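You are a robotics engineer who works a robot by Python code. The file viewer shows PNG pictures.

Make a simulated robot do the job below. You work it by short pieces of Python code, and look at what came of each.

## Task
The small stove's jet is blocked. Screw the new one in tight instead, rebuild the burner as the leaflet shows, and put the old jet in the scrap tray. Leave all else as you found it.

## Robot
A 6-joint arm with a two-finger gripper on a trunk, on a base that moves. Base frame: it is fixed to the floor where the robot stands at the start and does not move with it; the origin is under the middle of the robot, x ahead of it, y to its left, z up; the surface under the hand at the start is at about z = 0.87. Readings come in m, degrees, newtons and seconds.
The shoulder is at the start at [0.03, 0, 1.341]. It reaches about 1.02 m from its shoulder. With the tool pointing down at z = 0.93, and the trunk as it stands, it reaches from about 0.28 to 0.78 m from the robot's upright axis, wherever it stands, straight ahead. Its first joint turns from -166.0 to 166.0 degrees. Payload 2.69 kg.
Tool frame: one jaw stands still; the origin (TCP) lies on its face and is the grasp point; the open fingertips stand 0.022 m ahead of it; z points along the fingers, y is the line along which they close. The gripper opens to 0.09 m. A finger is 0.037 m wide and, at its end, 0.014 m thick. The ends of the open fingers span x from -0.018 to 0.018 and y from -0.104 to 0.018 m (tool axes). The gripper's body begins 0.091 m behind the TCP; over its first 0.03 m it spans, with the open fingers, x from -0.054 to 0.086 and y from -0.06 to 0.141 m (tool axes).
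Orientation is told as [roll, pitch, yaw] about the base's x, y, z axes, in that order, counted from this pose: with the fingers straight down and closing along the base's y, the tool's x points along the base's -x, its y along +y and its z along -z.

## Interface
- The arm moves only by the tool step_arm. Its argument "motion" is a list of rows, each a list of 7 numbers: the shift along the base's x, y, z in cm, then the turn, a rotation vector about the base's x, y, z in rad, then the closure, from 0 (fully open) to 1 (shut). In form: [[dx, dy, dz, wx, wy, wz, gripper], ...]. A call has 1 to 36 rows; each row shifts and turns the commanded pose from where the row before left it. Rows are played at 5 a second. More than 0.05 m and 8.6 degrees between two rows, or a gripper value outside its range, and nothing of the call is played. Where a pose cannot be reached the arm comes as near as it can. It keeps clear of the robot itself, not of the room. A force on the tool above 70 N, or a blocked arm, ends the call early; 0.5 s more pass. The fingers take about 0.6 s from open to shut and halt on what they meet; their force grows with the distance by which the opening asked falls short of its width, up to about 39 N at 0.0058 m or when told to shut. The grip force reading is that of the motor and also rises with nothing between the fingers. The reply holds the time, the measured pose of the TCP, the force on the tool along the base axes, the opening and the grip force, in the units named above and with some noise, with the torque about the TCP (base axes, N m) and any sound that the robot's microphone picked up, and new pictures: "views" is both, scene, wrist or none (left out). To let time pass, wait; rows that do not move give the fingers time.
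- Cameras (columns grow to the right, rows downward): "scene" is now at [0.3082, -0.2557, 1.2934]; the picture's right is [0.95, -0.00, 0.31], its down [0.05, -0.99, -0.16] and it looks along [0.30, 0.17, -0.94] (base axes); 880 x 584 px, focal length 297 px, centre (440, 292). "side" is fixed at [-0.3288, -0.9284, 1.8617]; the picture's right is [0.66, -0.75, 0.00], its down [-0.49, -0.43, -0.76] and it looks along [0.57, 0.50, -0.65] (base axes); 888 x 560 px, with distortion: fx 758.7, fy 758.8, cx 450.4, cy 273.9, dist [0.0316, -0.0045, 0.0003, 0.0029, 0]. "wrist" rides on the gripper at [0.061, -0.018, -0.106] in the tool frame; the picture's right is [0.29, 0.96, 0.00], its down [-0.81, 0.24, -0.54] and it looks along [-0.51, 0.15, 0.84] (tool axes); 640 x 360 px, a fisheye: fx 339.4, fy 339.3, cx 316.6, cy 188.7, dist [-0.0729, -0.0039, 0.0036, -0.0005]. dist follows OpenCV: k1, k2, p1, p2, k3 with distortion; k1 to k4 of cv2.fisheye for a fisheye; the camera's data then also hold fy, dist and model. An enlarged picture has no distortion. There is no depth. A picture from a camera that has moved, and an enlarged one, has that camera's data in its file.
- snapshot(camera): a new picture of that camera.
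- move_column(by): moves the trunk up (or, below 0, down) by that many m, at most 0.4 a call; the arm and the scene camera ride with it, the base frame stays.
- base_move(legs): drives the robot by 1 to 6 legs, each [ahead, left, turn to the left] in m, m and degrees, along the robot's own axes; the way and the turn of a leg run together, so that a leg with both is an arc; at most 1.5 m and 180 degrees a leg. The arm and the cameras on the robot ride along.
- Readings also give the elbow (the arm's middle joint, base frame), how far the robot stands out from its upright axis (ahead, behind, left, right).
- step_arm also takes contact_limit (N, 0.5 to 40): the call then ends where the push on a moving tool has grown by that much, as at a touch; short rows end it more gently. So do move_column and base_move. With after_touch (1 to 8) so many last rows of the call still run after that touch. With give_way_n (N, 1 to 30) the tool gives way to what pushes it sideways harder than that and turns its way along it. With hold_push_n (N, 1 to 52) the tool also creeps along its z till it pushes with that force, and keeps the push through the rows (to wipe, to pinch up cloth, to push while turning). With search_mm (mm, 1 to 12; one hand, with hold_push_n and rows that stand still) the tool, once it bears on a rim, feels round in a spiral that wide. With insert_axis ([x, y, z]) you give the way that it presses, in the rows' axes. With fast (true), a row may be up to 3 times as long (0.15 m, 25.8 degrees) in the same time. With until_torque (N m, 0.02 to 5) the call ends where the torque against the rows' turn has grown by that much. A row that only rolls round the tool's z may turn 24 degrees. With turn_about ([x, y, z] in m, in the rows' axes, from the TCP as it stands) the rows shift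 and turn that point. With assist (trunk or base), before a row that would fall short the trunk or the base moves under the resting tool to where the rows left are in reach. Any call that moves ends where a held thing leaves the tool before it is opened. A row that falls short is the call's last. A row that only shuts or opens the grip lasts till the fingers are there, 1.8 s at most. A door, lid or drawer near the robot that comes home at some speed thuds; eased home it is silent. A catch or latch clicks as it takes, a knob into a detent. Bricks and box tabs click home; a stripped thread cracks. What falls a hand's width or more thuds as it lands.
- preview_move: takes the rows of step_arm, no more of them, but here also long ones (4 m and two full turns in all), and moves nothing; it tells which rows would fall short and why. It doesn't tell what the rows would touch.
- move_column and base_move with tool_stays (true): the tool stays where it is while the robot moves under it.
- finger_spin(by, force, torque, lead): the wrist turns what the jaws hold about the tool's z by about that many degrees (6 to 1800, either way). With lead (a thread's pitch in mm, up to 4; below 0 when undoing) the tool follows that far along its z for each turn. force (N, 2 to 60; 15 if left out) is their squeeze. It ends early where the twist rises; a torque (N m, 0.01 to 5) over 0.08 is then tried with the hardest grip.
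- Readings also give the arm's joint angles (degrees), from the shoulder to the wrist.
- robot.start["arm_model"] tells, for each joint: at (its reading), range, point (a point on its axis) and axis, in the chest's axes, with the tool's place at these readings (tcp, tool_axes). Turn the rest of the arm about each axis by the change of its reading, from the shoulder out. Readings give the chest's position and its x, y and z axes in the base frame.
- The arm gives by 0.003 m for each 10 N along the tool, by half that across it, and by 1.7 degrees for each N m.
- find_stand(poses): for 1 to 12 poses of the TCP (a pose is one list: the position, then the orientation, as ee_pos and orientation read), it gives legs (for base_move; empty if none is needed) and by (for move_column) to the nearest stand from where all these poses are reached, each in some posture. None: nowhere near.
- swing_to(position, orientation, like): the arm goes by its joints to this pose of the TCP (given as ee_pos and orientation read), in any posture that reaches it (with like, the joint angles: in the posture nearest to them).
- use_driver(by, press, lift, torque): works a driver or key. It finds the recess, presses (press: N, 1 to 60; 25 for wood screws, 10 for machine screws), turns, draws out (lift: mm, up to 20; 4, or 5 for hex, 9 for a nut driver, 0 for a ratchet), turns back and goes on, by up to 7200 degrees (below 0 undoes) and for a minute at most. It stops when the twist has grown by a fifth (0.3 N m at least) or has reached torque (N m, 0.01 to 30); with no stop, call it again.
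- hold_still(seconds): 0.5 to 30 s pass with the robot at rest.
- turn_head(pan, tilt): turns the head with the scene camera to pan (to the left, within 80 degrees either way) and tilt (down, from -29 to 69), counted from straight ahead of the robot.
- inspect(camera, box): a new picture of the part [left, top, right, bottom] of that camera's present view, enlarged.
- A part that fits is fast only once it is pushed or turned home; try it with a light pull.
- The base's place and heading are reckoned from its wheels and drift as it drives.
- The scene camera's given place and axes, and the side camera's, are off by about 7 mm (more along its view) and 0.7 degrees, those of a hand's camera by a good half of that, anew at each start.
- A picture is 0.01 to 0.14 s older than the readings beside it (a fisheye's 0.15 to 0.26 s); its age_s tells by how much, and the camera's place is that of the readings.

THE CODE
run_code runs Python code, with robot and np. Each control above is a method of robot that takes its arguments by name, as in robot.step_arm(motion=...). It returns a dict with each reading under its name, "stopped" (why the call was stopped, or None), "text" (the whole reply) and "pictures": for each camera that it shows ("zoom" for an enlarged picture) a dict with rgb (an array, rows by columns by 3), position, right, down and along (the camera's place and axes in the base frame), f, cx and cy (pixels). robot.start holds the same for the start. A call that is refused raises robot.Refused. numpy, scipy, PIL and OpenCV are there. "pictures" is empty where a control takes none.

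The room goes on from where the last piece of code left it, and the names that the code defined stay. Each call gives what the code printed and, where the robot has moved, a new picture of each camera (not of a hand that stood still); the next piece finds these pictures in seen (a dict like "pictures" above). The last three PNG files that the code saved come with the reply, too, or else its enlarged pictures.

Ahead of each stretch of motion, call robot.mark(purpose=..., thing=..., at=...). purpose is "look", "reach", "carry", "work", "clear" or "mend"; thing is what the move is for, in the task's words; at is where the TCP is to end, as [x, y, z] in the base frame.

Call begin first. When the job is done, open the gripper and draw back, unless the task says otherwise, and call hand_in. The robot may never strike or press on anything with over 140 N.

Request:
begin()

```text
The code runs in /workdir/runs/start0.
t: 0.0
ee_pos: [0.2794, -0.386, 1.2183]
orientation: [0.1, 0.1, 0.0]
wrist_force: [0.4, 0.8, 1.2]
wrist_torque: [0.03, 0.02, 0.0]
finger_gap: 0.09
finger_force: 0.1
joint angles: [57.2, 20.0, 0.0, 117.7, 0.0, 42.3, -57.2]
elbow: [0.1237, -0.1483, 1.7085]
trunk travel left (down, up): [-0.409, 0.131]
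robot x, y, heading: [-0.0046, 0.0014, 0.0]
stands out: [0.347, 0.27, 0.27, 0.494]
chest position: [0.0023, -0.0025, 1.3396]
chest axes: [[1.0, 0.0, -0.0016], [0.0, 1.0, 0.0019], [0.0016, -0.0019, 1.0]]
head pan, tilt: [-18.1, -9.7]
at 0 s; pictures: scene, wrist, side
```

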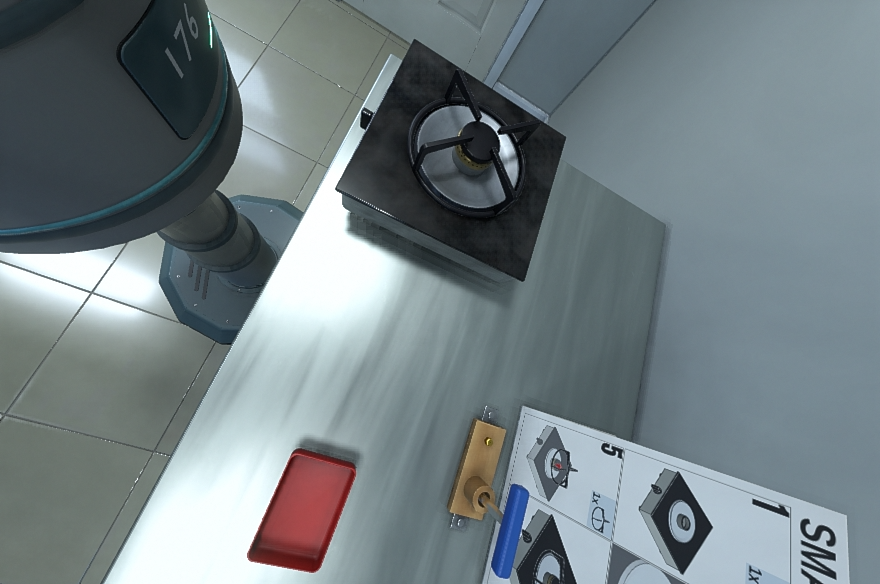

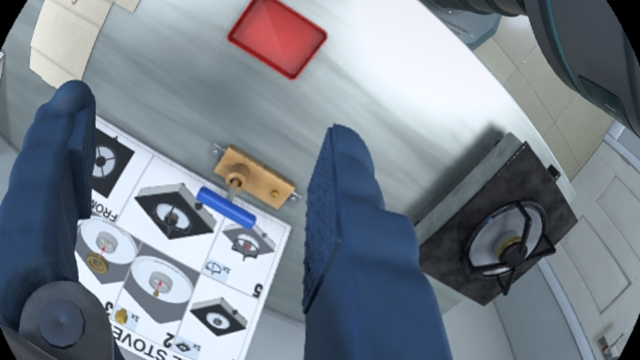

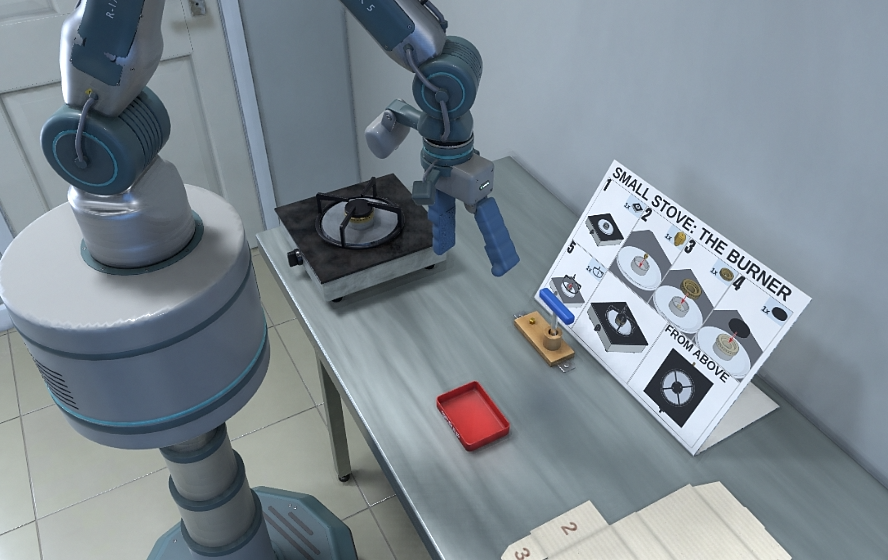

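```python
print(robot.start.keys())
for k,v in robot.start.items():
    if k not in('pictures','text'): print(k,v)
for k,p in robot.start['pictures'].items():
    print(k,{a:b for a,b in p.items() if a!='rgb'})
from PIL import Image
def save(p,n): Image.fromarray(p['rgb']).save(n)
r=robot.inspect(camera='side',box=[530,150,820,460]); save(r['pictures']['zoom'],'a.png')
print(r['text'])
r=robot.inspect(camera='side',box=[265,165,455,310]); save(r['pictures']['zoom'],'b.png')
r=robot.inspect(camera='side',box=[490,275,610,385]); save(r['pictures']['zoom'],'c.png')
```

```text
dict_keys(['stopped', 'text', 't', 'ee_pos', 'orientation', 'wrist_force', 'wrist_torque', 'finger_gap', 'finger_force', 'joint angles', 'elbow', 'trunk travel left (down, up)', 'robot x, y, heading', 'stands out', 'chest position', 'chest axes', 'head pan, tilt', 'pictures', 'arm_model'])
stopped None
t 0.0
ee_pos [0.2794, -0.386, 1.2183]
orientation [0.1, 0.1, 0.0]
wrist_force [0.4, 0.8, 1.2]
wrist_torque [0.03, 0.02, 0.0]
finger_gap 0.09
finger_force 0.1
joint angles [57.2, 20.0, 0.0, 117.7, 0.0, 42.3, -57.2]
elbow [0.1237, -0.1483, 1.7085]
trunk travel left (down, up) [-0.409, 0.131]
robot x, y, heading [-0.0046, 0.0014, 0.0]
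stands out [0.347, 0.27, 0.27, 0.494]
chest position [0.0023, -0.0025, 1.3396]
chest axes [[1.0, 0.0, -0.0016], [0.0, 1.0, 0.0019], [0.0016, -0.0019, 1.0]]
head pan, tilt [-18.1, -9.7]
arm_model {'at': [57.23, 19.97, 0.0, 117.69, -0.01, 42.28, -57.22], 'range': [[-164.0, 164.0], [-84.0, 118.0], [0.0, 0.0], [2.0, 147.0], [-164.0, 164.0], [-115.0, 115.0], [-172.0, 172.0]], 'point': [[0.0281, 0.0022, -0.1724], [0.0278, 0.0026, 0.0007], [0.0502, -0.0322, 0.1152], [0.1224, -0.1445, 0.3689], [0.182, -0.237, 0.3072], [0.2751, -0.3815, 0.1194], [0.2752, -0.3817, 0.0494]], 'axis': [[0.0016, -0.0019, -1.0], [0.8408, 0.5413, 0.0003], [0.0, 0.0, 0.0], [0.8408, 0.5413, 0.0003], [0.3658, -0.5677, -0.7375], [0.8408, 0.5414, 0.0002], [0.0021, -0.0028, -1.0]], 'slides': [False, False, False, False, False, False, False], 'tcp': [0.2756, -0.3822, -0.1186], 'tool_axes': [[-1.0, 0.0, -0.0021], [0.0, 1.0, -0.0028], [0.0021, -0.0028, -1.0]]}
scene {'position': array([ 0.3082, -0.2557,  1.2934]), 'right': array([ 9.511e-01, -3.000e-04,  3.089e-01]), 'down': array([ 0.0523, -0.9854, -0.1619]), 'along': array([ 0.3045,  0.1701, -0.9372]), 'f': 296.9, 'cx': 440.0, 'cy': 292.0, 'age_s': 0.037}
wrist {'position': array([ 0.2201, -0.4063,  1.3228]), 'right': array([-0.2889,  0.9573,  0.003 ]), 'down': array([0.809 , 0.2425, 0.5354]), 'along': array([ 0.5119,  0.1571, -0.8446]), 'f': 339.4, 'cx': 316.6, 'cy': 188.7, 'fy': 339.3, 'dist': array([-0.0729, -0.0039,  0.0036, -0.0005]), 'model': 'fisheye', 'age_s': 0.219}
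side {'position': array([-0.3288, -0.9284,  1.8617]), 'right': array([ 0.6607, -0.7507,  0.    ]), 'down': array([-0.4909, -0.432 , -0.7566]), 'along': array([ 0.5679,  0.4998, -0.6539]), 'f': 758.7, 'cx': 450.4, 'cy': 273.9, 'fy': 758.8, 'dist': array([ 0.0316, -0.0045,  0.0003,  0.0029,  0.    ]), 'model': 'radial', 'age_s': 0.054}
1.82 times; it has an f, cx and cy of its own
at 0 s; pictures: a.png, b.png, c.png
```

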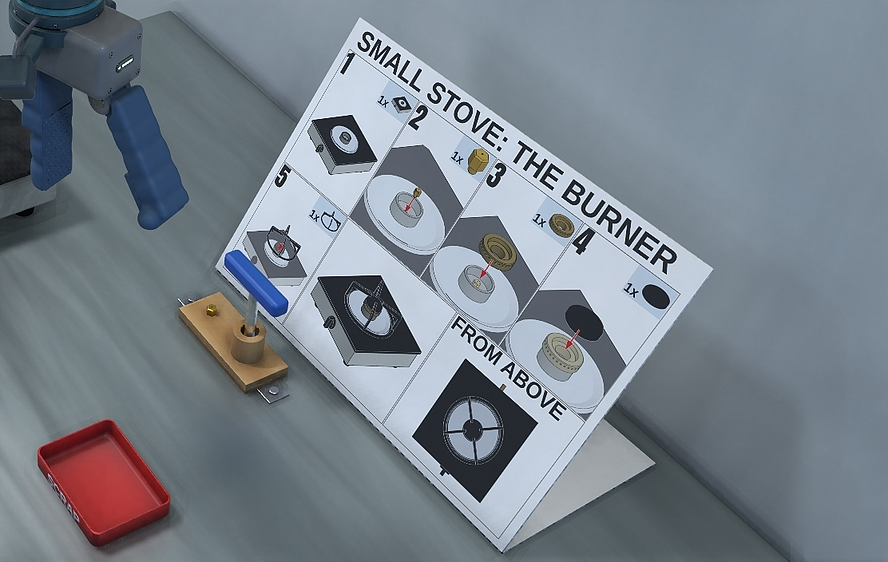

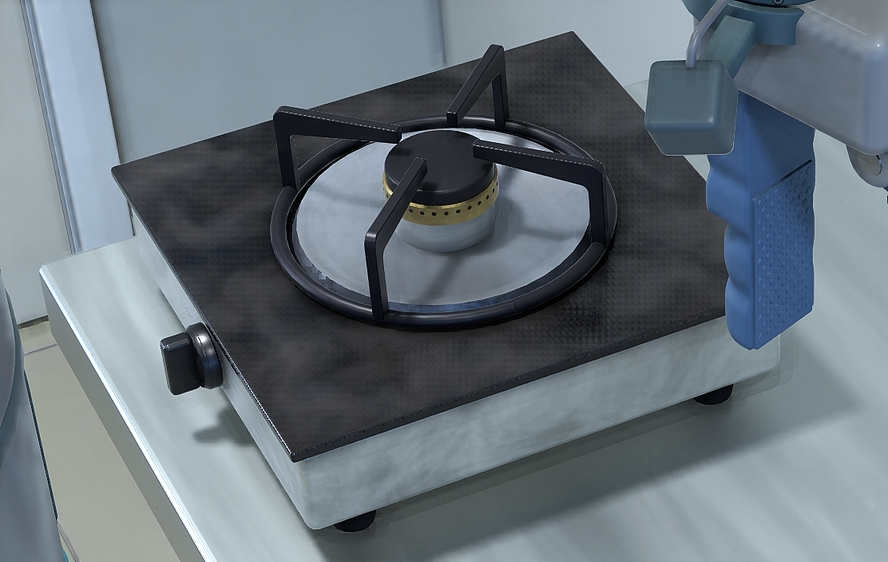

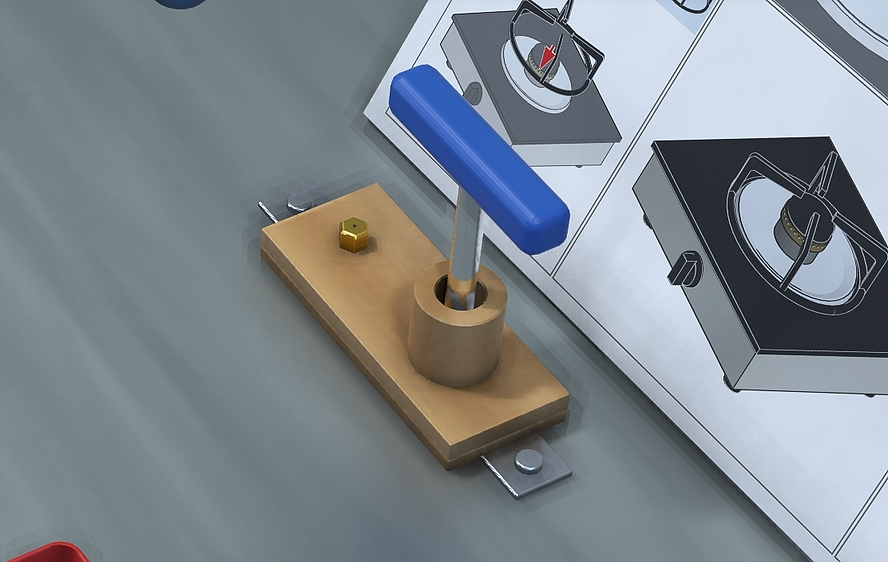

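```python
Z={}
def ins(cam,box,n):
    r=robot.inspect(camera=cam,box=box); p=r['pictures']['zoom']; save(p,n+'.png'); Z[n]=p; return p
ins('side',[580,185,710,290],'a')
ins('side',[645,255,800,385],'b')
ins('side',[540,250,730,440],'c')
```

```text
at 0 s; pictures: a.png, b.png, c.png
```

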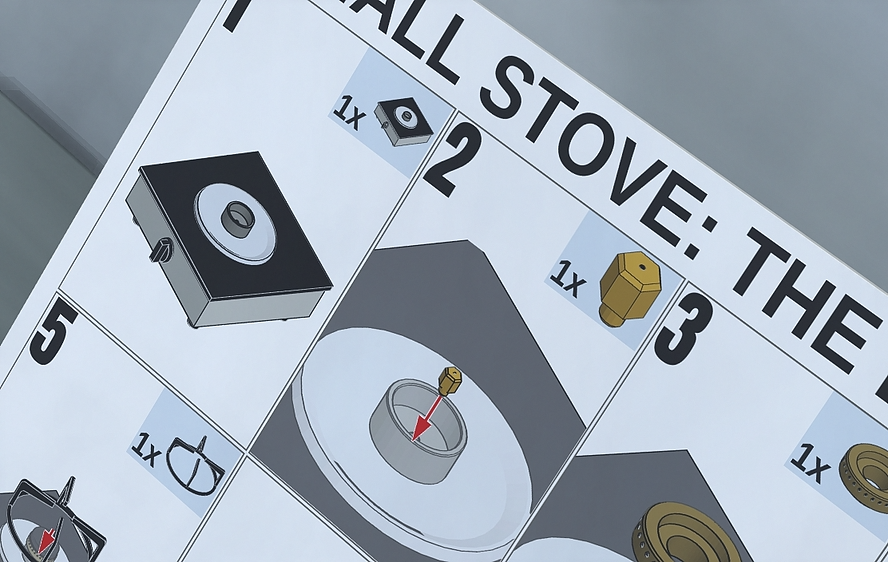

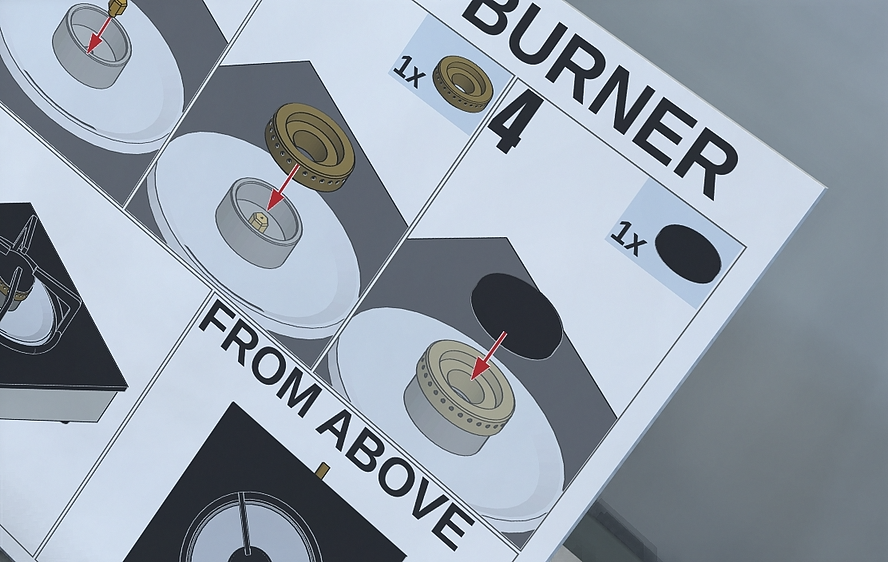

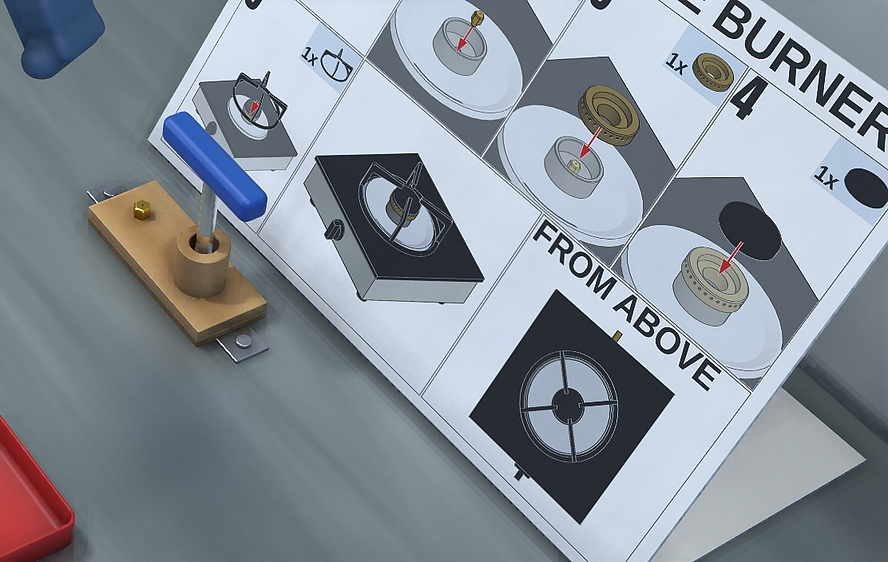

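```python
ins('scene',[380,50,560,230],'s_stove')
ins('scene',[420,390,560,584],'s_hold')
ins('scene',[230,430,380,584],'s_tray')
```

```text
at 0 s; pictures: s_stove.png, s_hold.png, s_tray.png
```

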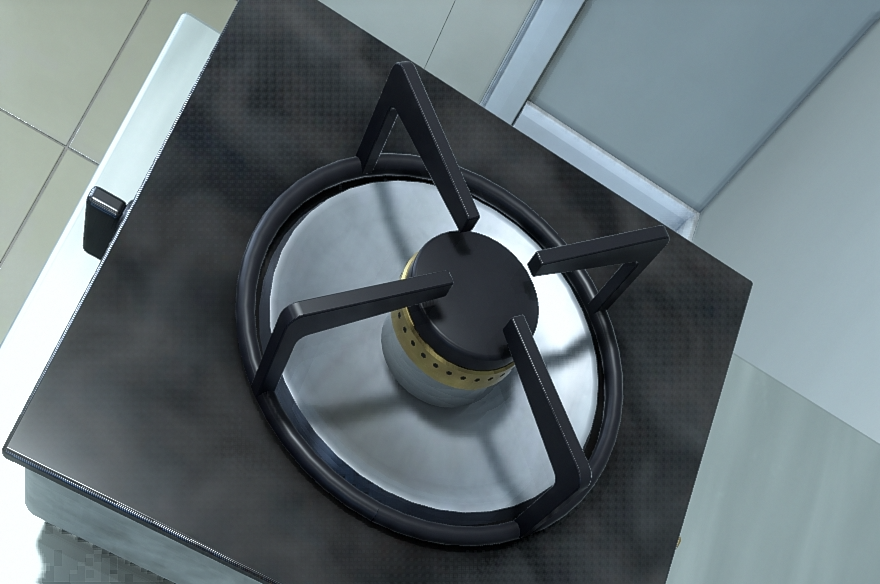

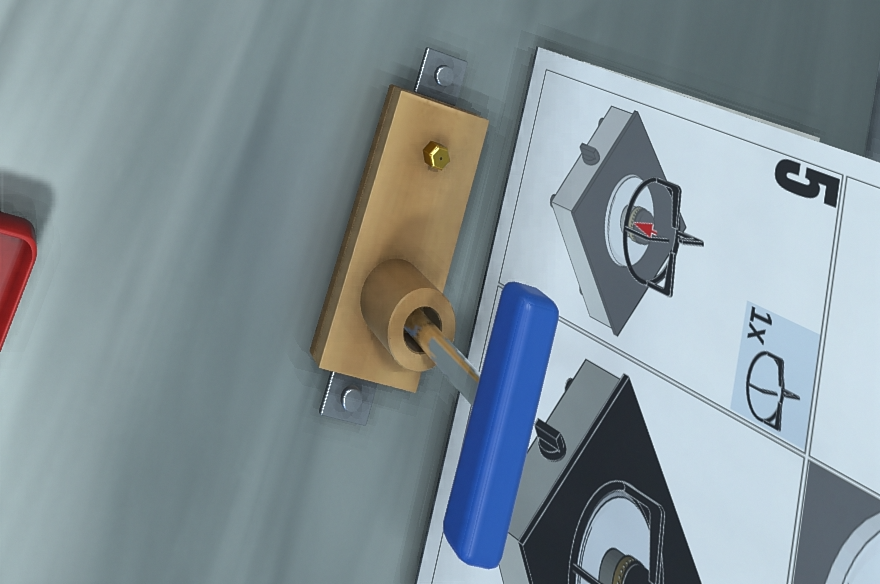

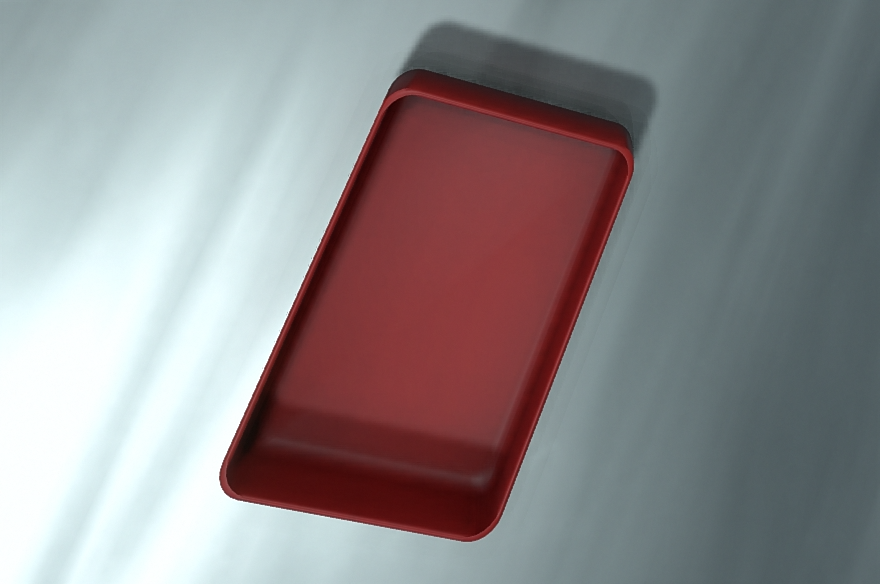

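```python
import cv2
from scipy.spatial.transform import Rotation as Rot
def ray(p,u,v):
    m=p.get('model',None)
    fy=p.get('fy',p['f'])
    K=np.array([[p['f'],0,p['cx']],[0,fy,p['cy']],[0,0,1.]])
    if m=='fisheye':
        x,y=cv2.fisheye.undistortPoints(np.array([[[u,v]]],float),K,np.array(p['dist'],float))[0,0]
    elif m=='radial':
        x,y=cv2.undistortPoints(np.array([[[u,v]]],float),K,np.array(p['dist'],float))[0,0]
    else: x,y=(u-p['cx'])/p['f'],(v-p['cy'])/fy
    d=x*np.array(p['right'])+y*np.array(p['down'])+np.array(p['along'])
    return np.array(p['position']),d/np.linalg.norm(d)
def proj(p,X):
    X=np.array(X,float)-p['position']
    c=np.array([X@p['right'],X@p['down'],X@p['along']])
    m=p.get('model',None); fy=p.get('fy',p['f'])
    K=np.array([[p['f'],0,p['cx']],[0,fy,p['cy']],[0,0,1.]])
    if m=='fisheye': return cv2.fisheye.projectPoints(c.reshape(1,1,3),np.zeros(3),np.zeros(3),K,np.array(p['dist'],float))[0].ravel()
    if m=='radial': return cv2.projectPoints(c.reshape(1,1,3),np.zeros(3),np.zeros(3),K,np.array(p['dist'],float))[0].ravel()
    return np.array([p['cx']+p['f']*c[0]/c[2],p['cy']+fy*c[1]/c[2]])
def onz(p,u,v,z):
    o,d=ray(p,u,v); return o+d*(z-o[2])/d[2]
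def tri(*obs):
    A=np.zeros((3,3));b=np.zeros(3);rs=[]
    for p,u,v in obs:
        o,d=ray(p,u,v);M=np.eye(3)-np.outer(d,d);A+=M;b+=M@o;rs.append((o,M))
    X=np.linalg.solve(A,b)
    return X,[round(float(np.linalg.norm(M@(X-o))),4) for o,M in rs]
np.set_printoptions(precision=4,suppress=True,linewidth=160)
ins('side',[265,165,455,310],'d_stove');ins('side',[490,275,610,385],'d_hold');ins('side',[420,365,530,465],'d_tray')
print({a:b for a,b in Z['d_stove'].items() if a!='rgb'})
S=Z['s_stove'];D=Z['d_stove']
for n,a,b in [('cornerFR',(3,452),(294,459)),('cornerBL',(752,283),(573,31)),('cap',(475,293),(440,161)),
  ('armFL top',(403,63),(279,108)),('armBL top',(668,229),(497,45)),('armFR top',(287,312),(371,236)),('armBR top',(590,482),(601,165)),
  ('tipFL',(471,221),(400,129)),('tipBL',(533,256),(452,111)),('tipFR',(449,276),(421,160)),('tipBR',(518,316),(476,143))]:
    print(n,*tri((S,*a),(D,*b)))
S=Z['s_hold'];D=Z['d_hold']
for n,a,b in [('jet',(440,158),(354,226)),('c1',(401,90),(262,230)),('c2',(488,119),(378,183)),('c3',(320,367),(449,446)),('c4',(416,392),(569,394)),('tube',(422,329),(460,292)),('scr1',(445,75),(300,202)),('scr2',(352,400),(529,459)),('h1',(533,293),(410,77)),('h2',(478,555),(550,214))]:
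    print(n,*tri((S,*a),(D,*b)))
```

```text
{'position': array([-0.3288, -0.9284,  1.8617]), 'right': array([ 0.6607, -0.7507,  0.    ]), 'down': array([-0.4909, -0.432 , -0.7566]), 'along': array([ 0.5679,  0.4998, -0.6539]), 'f': 2943.7, 'cx': 794.8, 'cy': 422.2, 'age_s': 0.054}
cornerFR [ 0.29   -0.0753  0.9489] [0.0025, 0.0025]
cornerBL [0.5643 0.0062 1.0182] [0.0036, 0.0036]
cap [ 0.4576 -0.0037  0.9944] [0.0036, 0.0036]
armFL top [0.4298 0.0874 0.9975] [0.0036, 0.0036]
armBL top [0.541  0.0392 1.0033] [0.0043, 0.0043]
armFR top [ 0.3798 -0.0395  1.0094] [0.0035, 0.0035]
armBR top [ 0.4823 -0.0941  1.0247] [0.0035, 0.0035]
tipFL [0.4515 0.0174 1.0063] [0.0042, 0.0042]
tipBL [ 0.4705 -0.0013  1.0167] [0.0037, 0.0037]
tipFR [ 0.4422 -0.0076  1.0049] [0.0037, 0.0037]
tipBR [ 0.4669 -0.0218  1.0094] [0.0037, 0.0037]
jet [ 0.5071 -0.389   0.9027] [0.0005, 0.0005]
c1 [ 0.4921 -0.3607  0.8939] [0.0001, 0.0001]
c2 [ 0.5378 -0.3773  0.894 ] [0.0009, 0.0009]
c3 [ 0.4526 -0.4705  0.892 ] [0.0003, 0.0003]
c4 [ 0.4979 -0.4875  0.8926] [0.0009, 0.0009]
tube [ 0.4866 -0.4469  0.9234] [0.0008, 0.0008]
scr1 [ 0.519  -0.3577  0.8863] [0.0002, 0.0002]
scr2 [ 0.471  -0.4906  0.8842] [0.0011, 0.0011]
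h1 [ 0.5004 -0.4087  0.9884] [0.0019, 0.0019]
h2 [ 0.4739 -0.483   0.9912] [0.0021, 0.0021]
at 0 s; pictures: d_stove.png, d_hold.png, d_tray.png
```

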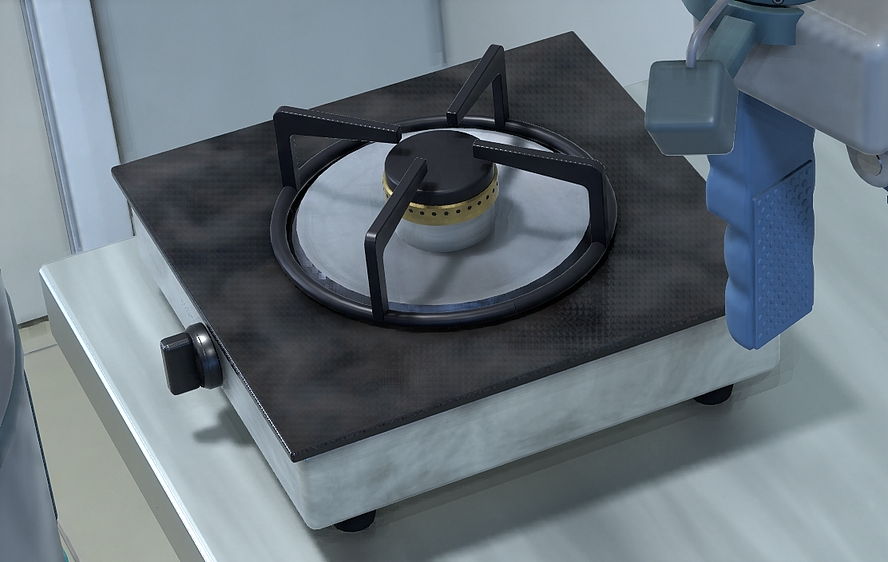

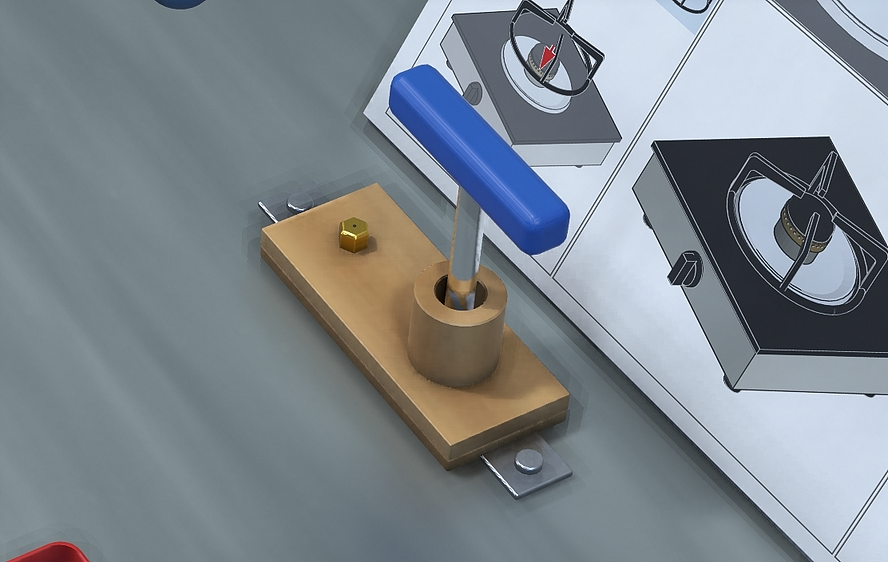

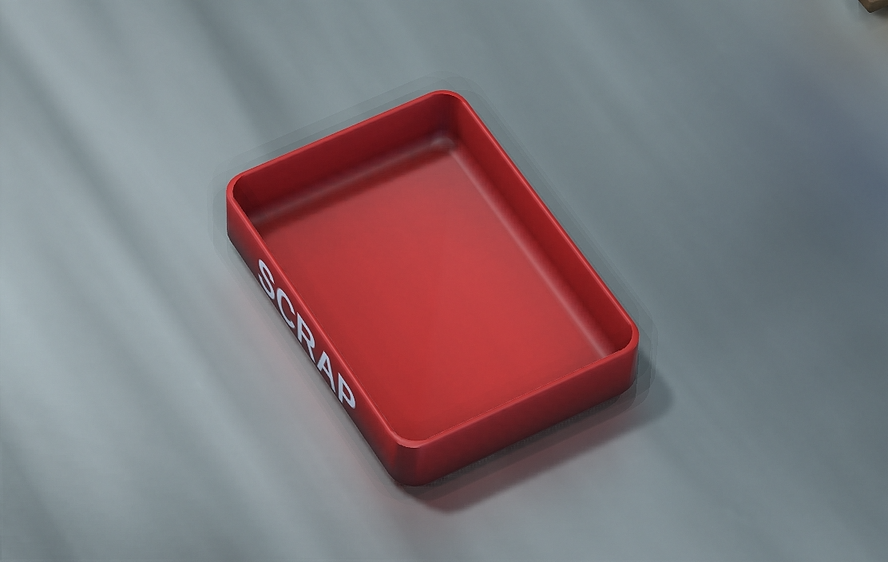

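```python
ins('wrist',[410,130,590,310],'w_stove');ins('wrist',[185,130,315,240],'w_hold');ins('side',[355,90,535,290],'d_grip')
for n in ['w_stove','w_hold','d_grip','s_stove']:print({a:b for a,b in Z[n].items() if a!='rgb'},Z[n]['rgb'].shape)
```

```text
{'position': array([ 0.2201, -0.4063,  1.3228]), 'right': array([-0.2889,  0.9573,  0.003 ]), 'down': array([0.809 , 0.2425, 0.5354]), 'along': array([ 0.5119,  0.1571, -0.8446]), 'f': 656.5, 'cx': -187.3, 'cy': 218.5, 'age_s': 0.219} (640, 640, 3)
{'position': array([ 0.2201, -0.4063,  1.3228]), 'right': array([-0.2889,  0.9573,  0.003 ]), 'down': array([0.809 , 0.2425, 0.5354]), 'along': array([ 0.5119,  0.1571, -0.8446]), 'f': 1545.3, 'cx': 647.4, 'cy': 338.5, 'age_s': 0.219} (640, 640, 3)
{'position': array([-0.3288, -0.9284,  1.8617]), 'right': array([ 0.6607, -0.7507,  0.    ]), 'down': array([-0.4909, -0.432 , -0.7566]), 'along': array([ 0.5679,  0.4998, -0.6539]), 'f': 2135.6, 'cx': 459.4, 'cy': 516.8, 'age_s': 0.054} (562, 888, 3)
{'position': array([ 0.3082, -0.2557,  1.2934]), 'right': array([ 0.9511, -0.0003,  0.3089]), 'down': array([ 0.0523, -0.9854, -0.1619]), 'along': array([ 0.3045,  0.1701, -0.9372]), 'f': 963.4, 'cx': 342.7, 'cy': 785.2, 'age_s': 0.037} (584, 880, 3)
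at 0 s; pictures: w_stove.png, w_hold.png, d_grip.png
```

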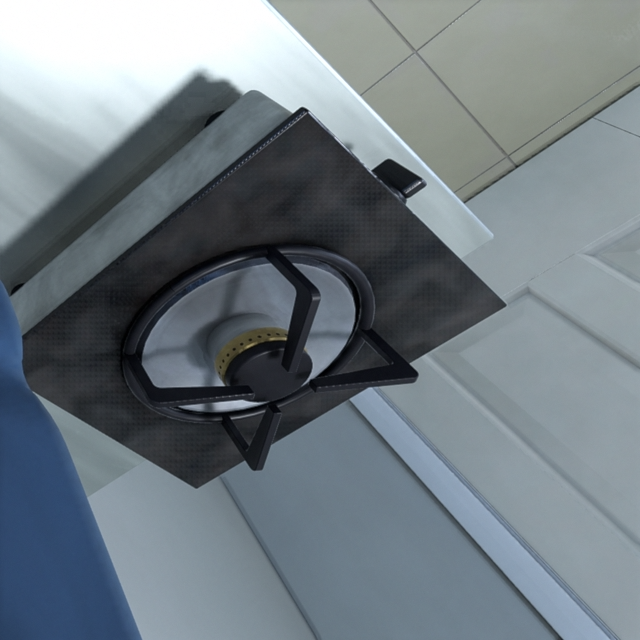

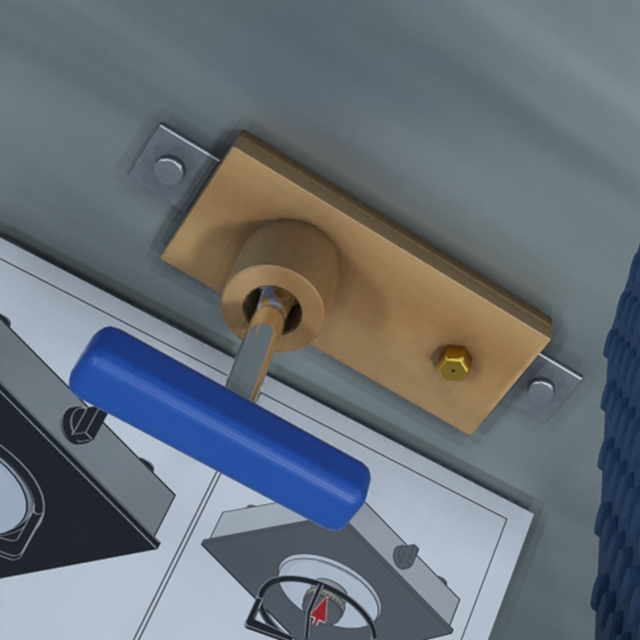

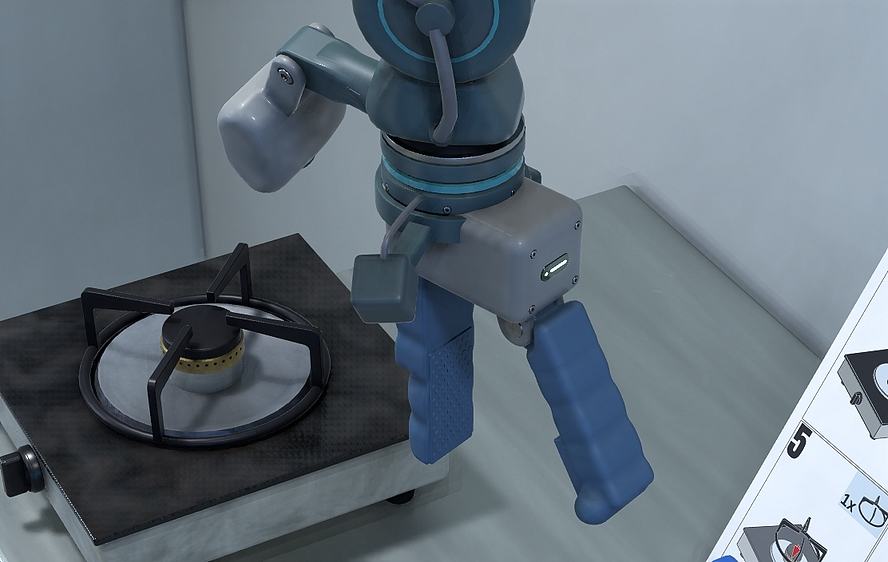

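```python
G=Z['d_grip']
for n,X in [('scene',robot.start['pictures']['scene']['position']),('wrist',robot.start['pictures']['wrist']['position']),('tcp',robot.start['ee_pos']),('tip',np.array(robot.start['ee_pos'])+[0,0,-.022])]:
    print(n,proj(G,X))
from scipy.optimize import least_squares
obs={
'cFR':[('s_stove',3,452),('d_stove',294,459),('w_stove',305,109)],
'cBL':[('s_stove',752,283),('d_stove',573,31),('w_stove',196,488)],
'cFL':[('d_stove',111,168),('w_stove',506,305)],
'cap':[('s_stove',475,293),('d_stove',440,161),('w_stove',270,375)],
'aFL':[('s_stove',403,63),('d_stove',279,108),('w_stove',416,377)],
'aBL':[('s_stove',668,229),('d_stove',497,45),('w_stove',257,469)],
'aFR':[('s_stove',287,312),('d_stove',371,236),('w_stove',315,294)],
'aBR':[('s_stove',590,482),('d_stove',601,165),('w_stove',150,397)],
'jet':[('s_hold',440,158),('d_hold',354,226),('w_hold',453,370)],
'c1':[('s_hold',401,90),('d_hold',262,230),('w_hold',550,337)],
'c2':[('s_hold',488,119),('d_hold',378,183),('w_hold',472,434)],
'c3':[('s_hold',320,367),('d_hold',449,446),('w_hold',233,146)],
'c4':[('s_hold',416,392),('d_hold',569,394),('w_hold',161,258)],
'tube':[('s_hold',422,329),('d_hold',460,292),('w_hold',272,309)],
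'scr1':[('s_hold',445,75),('d_hold',300,202),('w_hold',541,392)],
'scr2':[('s_hold',352,400),('d_hold',529,459),('w_hold',168,171)],
}
camof=lambda n:{'s':0,'d':1,'w':2}[n[0]]
def corr(p,c):
    q=dict(p);R=Rot.from_rotvec(c[3:]).as_matrix()
    q['position']=p['position']+c[:3]
    for k in('right','down','along'):q[k]=R@p[k]
    return q
names=list(obs)
X0=np.array([tri(*[(Z[n],u,v) for n,u,v in obs[k]])[0] for k in names])
def res(x):
    C=x[:18].reshape(3,6);X=dict(zip(names,x[18:].reshape(-1,3)));r=[]
    for k in names:
        for n,u,v in obs[k]:
            r+=list((proj(corr(Z[n],C[camof(n)]),X[k])-[u,v])/2.)
    for i,s in enumerate([1,1,.55]):
        r+=list(C[i,:3]/(.005*s))+list(C[i,3:]/(.008*s))
    for g in(['cFR','cBL','cFL'],['aFL','aBL','aFR','aBR'],['c1','c2','c3','c4'],['scr1','scr2']):
        z=np.array([X[k][2] for k in g]);r+=list((z-z.mean())/.0005)
    return np.array(r)
s=least_squares(res,np.r_[np.zeros(18),X0.ravel()])
C=s.x[:18].reshape(3,6);P=dict(zip(names,s.x[18:].reshape(-1,3)))
print(s.cost,C)
for k in names:print(k,P[k])
```

```text
scene [291.4199 170.7088]
wrist [391.7983 315.3252]
tcp [448.401  421.9099]
tip [448.5515 457.0115]
15.354039792972001 [[-0.0024  0.0027  0.0015 -0.001  -0.0002  0.0123]
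 [ 0.0013 -0.001   0.     -0.0006  0.0026  0.0004]
 [ 0.0003 -0.0005 -0.0005 -0.0005 -0.0023 -0.0052]]
cFR [ 0.2865 -0.076   0.9506]
cBL [0.6267 0.077  0.9507]
cFL [0.3751 0.1694 0.9508]
cap [ 0.4545 -0.0019  0.9935]
aFL [0.4192 0.0764 1.0072]
aBL [0.5334 0.0364 1.0072]
aFR [ 0.3772 -0.0375  1.0073]
aBR [ 0.4923 -0.0801  1.0071]
jet [ 0.5111 -0.3872  0.8949]
c1 [ 0.4954 -0.3586  0.8859]
c2 [ 0.5421 -0.3749  0.8858]
c3 [ 0.455  -0.4703  0.886 ]
c4 [ 0.5014 -0.487   0.886 ]
tube [ 0.4898 -0.4462  0.9171]
scr1 [ 0.5231 -0.3552  0.8779]
scr2 [ 0.474  -0.4902  0.8779]
at 0 s; pictures: none, as the robot has not moved
```

```python
def projN(p,X):
    X=np.array(X,float).reshape(-1,3)-p['position']
    c=np.stack([X@p['right'],X@p['down'],X@p['along']],1)
    m=p.get('model',None); fy=p.get('fy',p['f'])
    K=np.array([[p['f'],0,p['cx']],[0,fy,p['cy']],[0,0,1.]])
    if m=='fisheye': return cv2.fisheye.projectPoints(c.reshape(-1,1,3),np.zeros(3),np.zeros(3),K,np.array(p['dist'],float))[0].reshape(-1,2)
    if m=='radial': return cv2.projectPoints(c.reshape(-1,1,3),np.zeros(3),np.zeros(3),K,np.array(p['dist'],float))[0].reshape(-1,2)
    return np.stack([p['cx']+p['f']*c[:,0]/c[:,2],p['cy']+fy*c[:,1]/c[:,2]],1)
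def ortho(p,z,xr,yr,res,grid=None):
    # picture: right=+x, up=+y
    xs=np.arange(xr[0],xr[1],res);ys=np.arange(yr[1],yr[0],-res)
    Xg,Yg=np.meshgrid(xs,ys);uv=projN(p,np.stack([Xg.ravel(),Yg.ravel(),np.full(Xg.size,z)],1)).astype(np.float32)
    im=cv2.remap(p['rgb'],uv[:,0].reshape(Xg.shape),uv[:,1].reshape(Xg.shape),cv2.INTER_CUBIC).copy()
    if grid:
        for x in np.arange(np.ceil(xr[0]/grid)*grid,xr[1],grid):
            c=int(round((x-xr[0])/res));cv2.line(im,(c,0),(c,im.shape[0]),(0,255,0),1);cv2.putText(im,'%.3f'%x,(c+2,12),0,.4,(255,255,0),1)
        for y in np.arange(np.ceil(yr[0]/grid)*grid,yr[1],grid):
            c=int(round((yr[1]-y)/res));cv2.line(im,(0,c),(im.shape[1],c),(0,255,0),1);cv2.putText(im,'%.3f'%y,(2,c-2),0,.4,(255,255,0),1)
    return im
st=robot.start['pictures']
Image.fromarray(np.hstack([ortho(corr(st['scene'],C[0]),.874,(.1,.9),(-.7,.3),.00125,.1),ortho(corr(st['side'],C[1]),.874,(.1,.9),(-.7,.3),.00125,.1)])).save('a.png')
w=corr(st['wrist'],C[2]);g=corr(G,C[1])
tcp=np.array(robot.start['ee_pos'])
X,e=tri((w,60,325),(g,515,330));print('pivot',X-tcp,e)
ins('wrist',[0,60,200,360],'b');ins('side',[415,170,535,290],'c')
```

```text
pivot [-0.0107 -0.0505  0.0838] [0.0013, 0.0013]
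at 0 s; pictures: a.png, b.png, c.png
```

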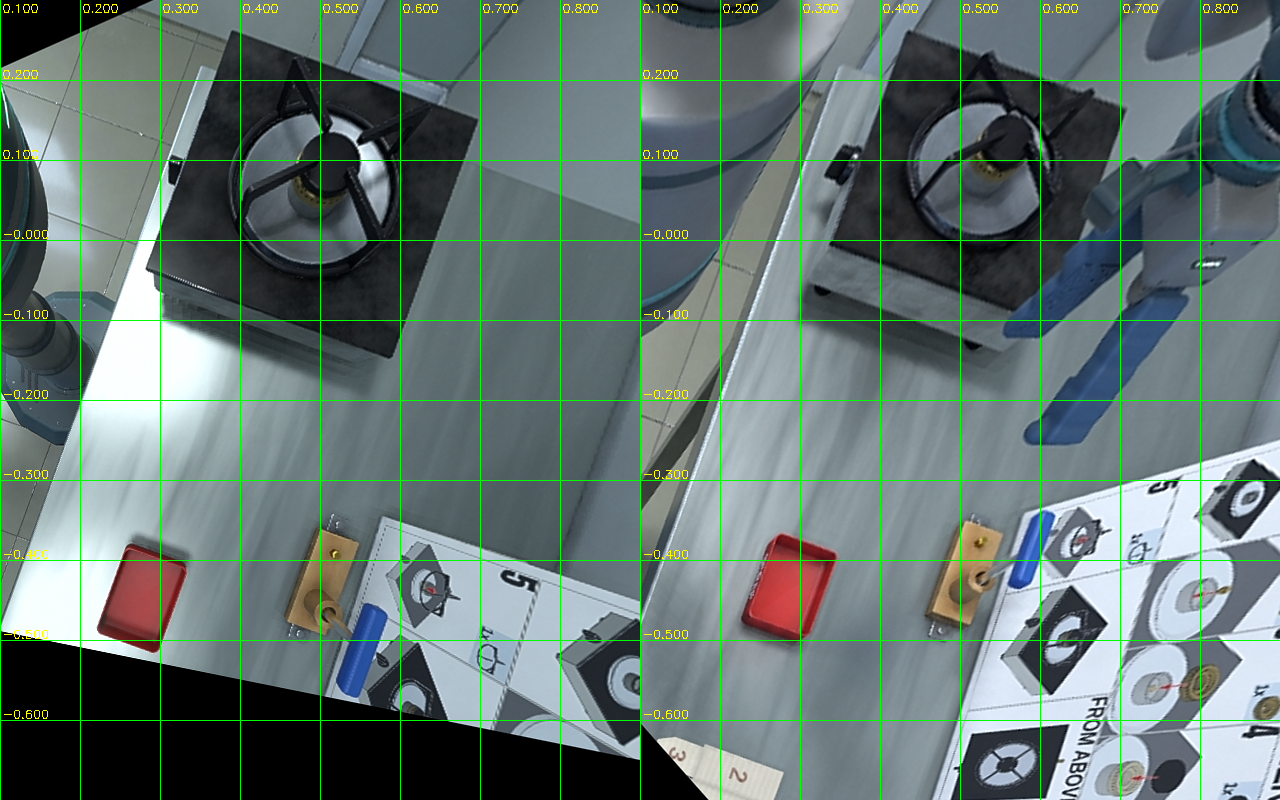

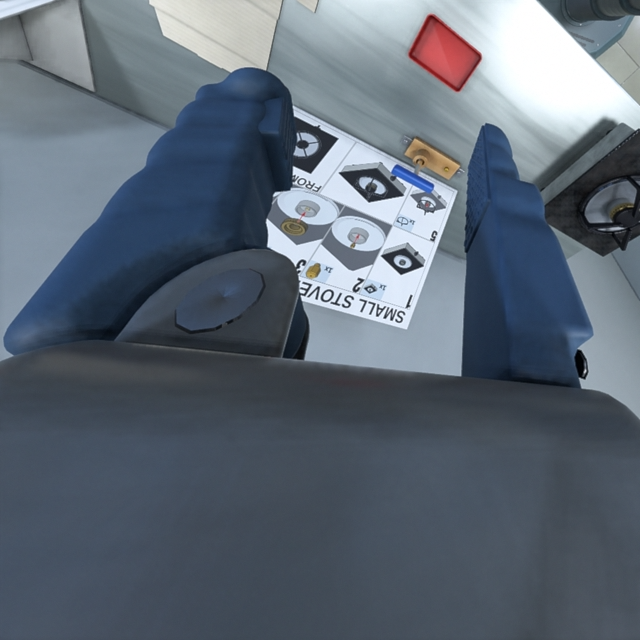

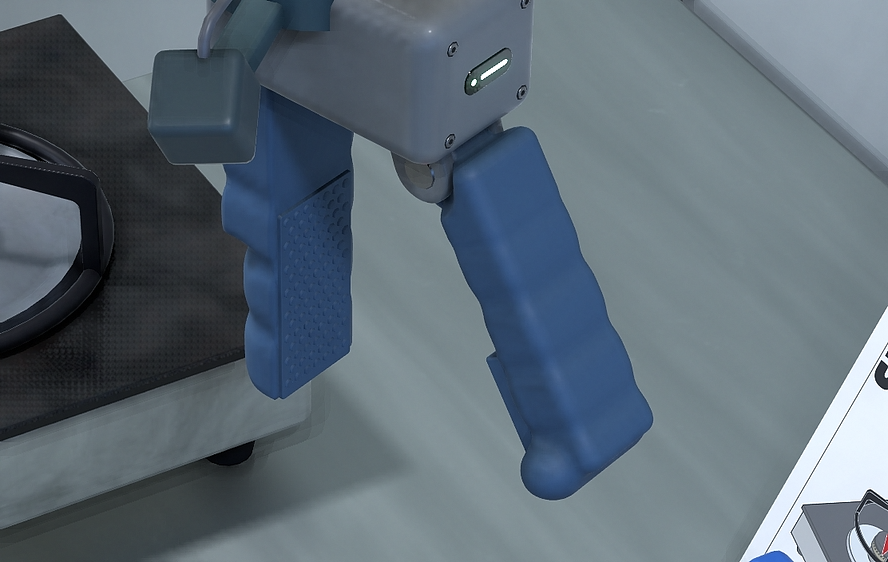

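```python
Wb=corr(Z['b'],C[2]);Dc=corr(Z['c'],C[1])
for n,a,b in [('ball',(250,92),(548,472)),('pivot',(220,300),(421,176)),('padtop',(289,190),(488,357)),('fixtip',(486,124),(279,398)),('fixpadtop',(487,205),(280,218))]:
    X,e=tri((Wb,*a),(Dc,*b));print(n,X-tcp,e)
ins('wrist',[20,70,120,170],'a');ins('side',[478,235,528,285],'b2');ins('side',[505,280,590,350],'c2')
```

```text
ball [-0.0129 -0.1012  0.0102] [0.0025, 0.0025]
pivot [-0.011  -0.0506  0.0839] [0.0014, 0.0014]
padtop [ 0.0012 -0.0707  0.0346] [0.0096, 0.0096]
fixtip [-0.0129  0.0006 -0.0215] [0.0001, 0.0001]
fixpadtop [-0.0115 -0.0012  0.046 ] [0.0017, 0.0017]
at 0 s; pictures: a.png, b2.png, c2.png
```

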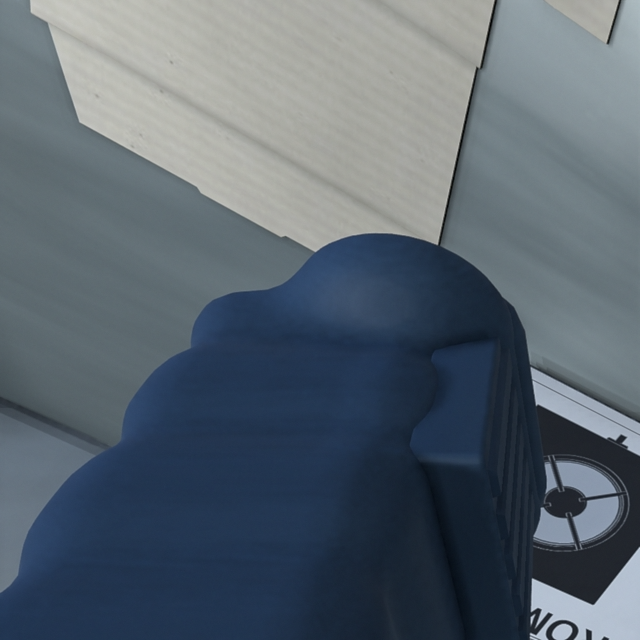

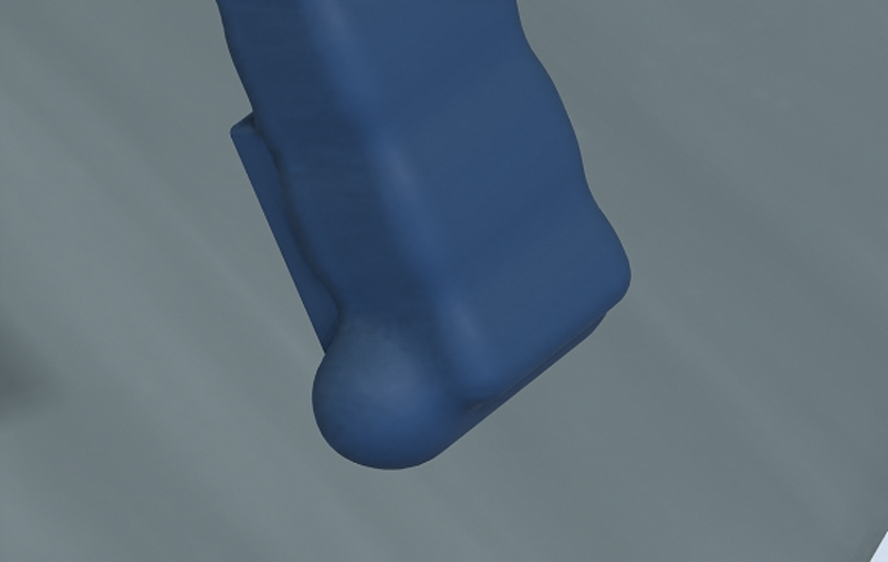

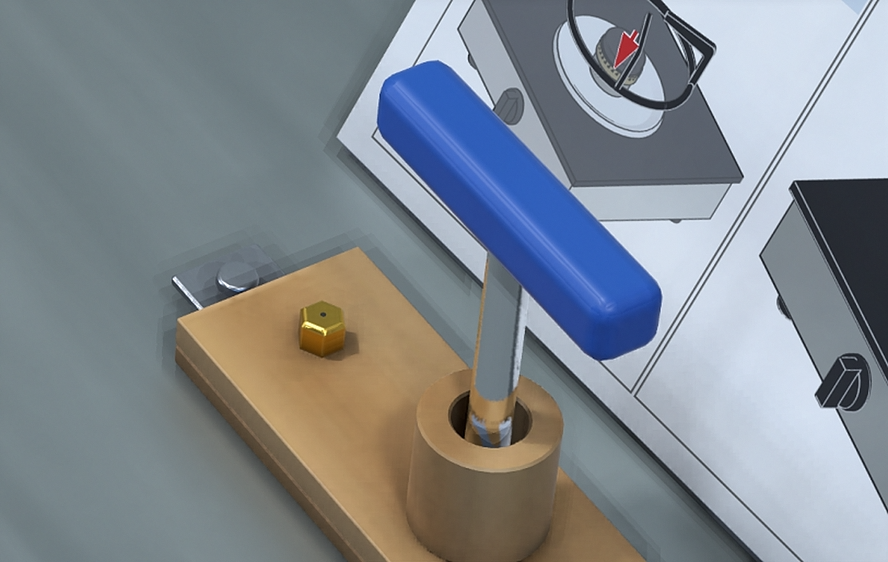

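```python
R0=np.diag([-1.,1,-1])
def Rof(o): return Rot.from_euler('xyz',o,degrees=True).as_matrix()@R0
LAST={'r':robot.start,'grip':0.0}
def keep(r):
    LAST['r']=r;return r
def show(r):
    print('t',r['t'],'pos',r['ee_pos'],'ori',r['orientation'],'F',r['wrist_force'],'T',r['wrist_torque'],'gap',r['finger_gap'],'gf',r['finger_force'],'stopped',r['stopped'],'J',r['joint angles'])
    ex=[l for l in r['text'].split('\n') if l.split(':')[0] not in ('t','ee_pos','orientation','wrist_force','wrist_torque','finger_gap','finger_force','joint angles','elbow','trunk travel left (down, up)','robot x, y, heading','stands out','chest position','chest axes','head pan, tilt')]
    if ex:print('   ',ex)
def clo(gap): return float(np.clip(1-gap/.09,0,1))
def rows_for(wps,v=.2,w=35,start=None,blend=2,acc=.5):
    # wps: list of (pos, ori or None, closure or None); smooth path through them
    r=LAST['r'];p0=np.array(r['ee_pos']) if start is None else np.array(start[0]);o0=r['orientation'] if start is None else start[1]
    Ps=[p0];Rs=[Rot.from_euler('xyz',o0,degrees=True)];Gs=[LAST['grip']];Ts=[0]
    for wp in wps:
        p,o,g=wp[:3];vv=wp[3] if len(wp)>3 else v
        Ps.append(np.array(p,float));Rs.append(Rs[-1] if o is None else Rot.from_euler('xyz',o,degrees=True));Gs.append(Gs[-1] if g is None else g)
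        Ts.append(Ts[-1]+max(np.linalg.norm(Ps[-1]-Ps[-2])/vv,np.degrees((Rs[-1]*Rs[-2].inv()).magnitude())/w,.05))
    from scipy.spatial.transform import Slerp
    n=max(1,int(np.ceil(Ts[-1]/.2)));t=np.linspace(0,Ts[-1],n+1);t[-1]=Ts[-1]
    Pp=np.stack([np.interp(t,Ts,np.array(Ps)[:,i]) for i in range(3)],1);Rr=Slerp(Ts,Rot.concatenate(Rs))(t);Gg=np.interp(t,Ts,Gs)
    d=np.hstack([np.diff(Pp,axis=0)*100,(Rr[1:]*Rr[:-1].inv()).as_rotvec()]);g=Gg[1:]
    if blend>1:
        k=np.ones(blend)/blend;d=np.stack([np.convolve(d[:,i],k) for i in range(6)],1);g=np.r_[g,[g[-1]]*(blend-1)]
    return np.hstack([d,g[:,None]]).tolist()
def go(wps,v=.2,w=35,blend=2,still=0,start=None,**kw):
    rows=rows_for(wps,v,w,start,blend)
    rows+=[[0]*6+[rows[-1][6]]]*still
    r=robot.step_arm(motion=rows,**kw);LAST['grip']=rows[-1][6];keep(r);show(r);return r
def grip(c,n=1,**kw):
    r=robot.step_arm(motion=[[0]*6+[c]]*n,**kw);LAST['grip']=c;keep(r);show(r);return r
def dirv(a): return np.array([np.cos(np.radians(a)),np.sin(np.radians(a)),0])
UP=np.array([0,0,1.])
BC=np.array([.4555,-.001,0])
robot.mark(purpose='look',thing='pan support',at=robot.start['ee_pos'])
r=keep(robot.turn_head(pan=8,tilt=38));show(r);H0=r['pictures']['scene'];save(H0,'a.png')
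print({a:b for a,b in H0.items() if a!='rgb'})
ins('scene',[560,130,800,420],'s1')
```

```text
t 1.6 pos [0.2796, -0.3863, 1.2179] ori [0.1, 0.1, 0.0] F [0.6, 0.1, 0.0] T [0.0, 0.04, 0.01] gap 0.09 gf 0.1 stopped None J [57.2, 20.1, 0.0, 117.6, 0.0, 42.4, -57.2]
{'position': array([ 0.267 , -0.338 ,  1.2893]), 'right': array([ 0.99  ,  0.0003, -0.1409]), 'down': array([ 0.0868, -0.7892,  0.608 ]), 'along': array([-0.111 , -0.6142, -0.7813]), 'f': 296.9, 'cx': 440.0, 'cy': 292.0, 'age_s': 0.029}
at 2 s; pictures: scene, wrist, side, a.png, s1.png
```

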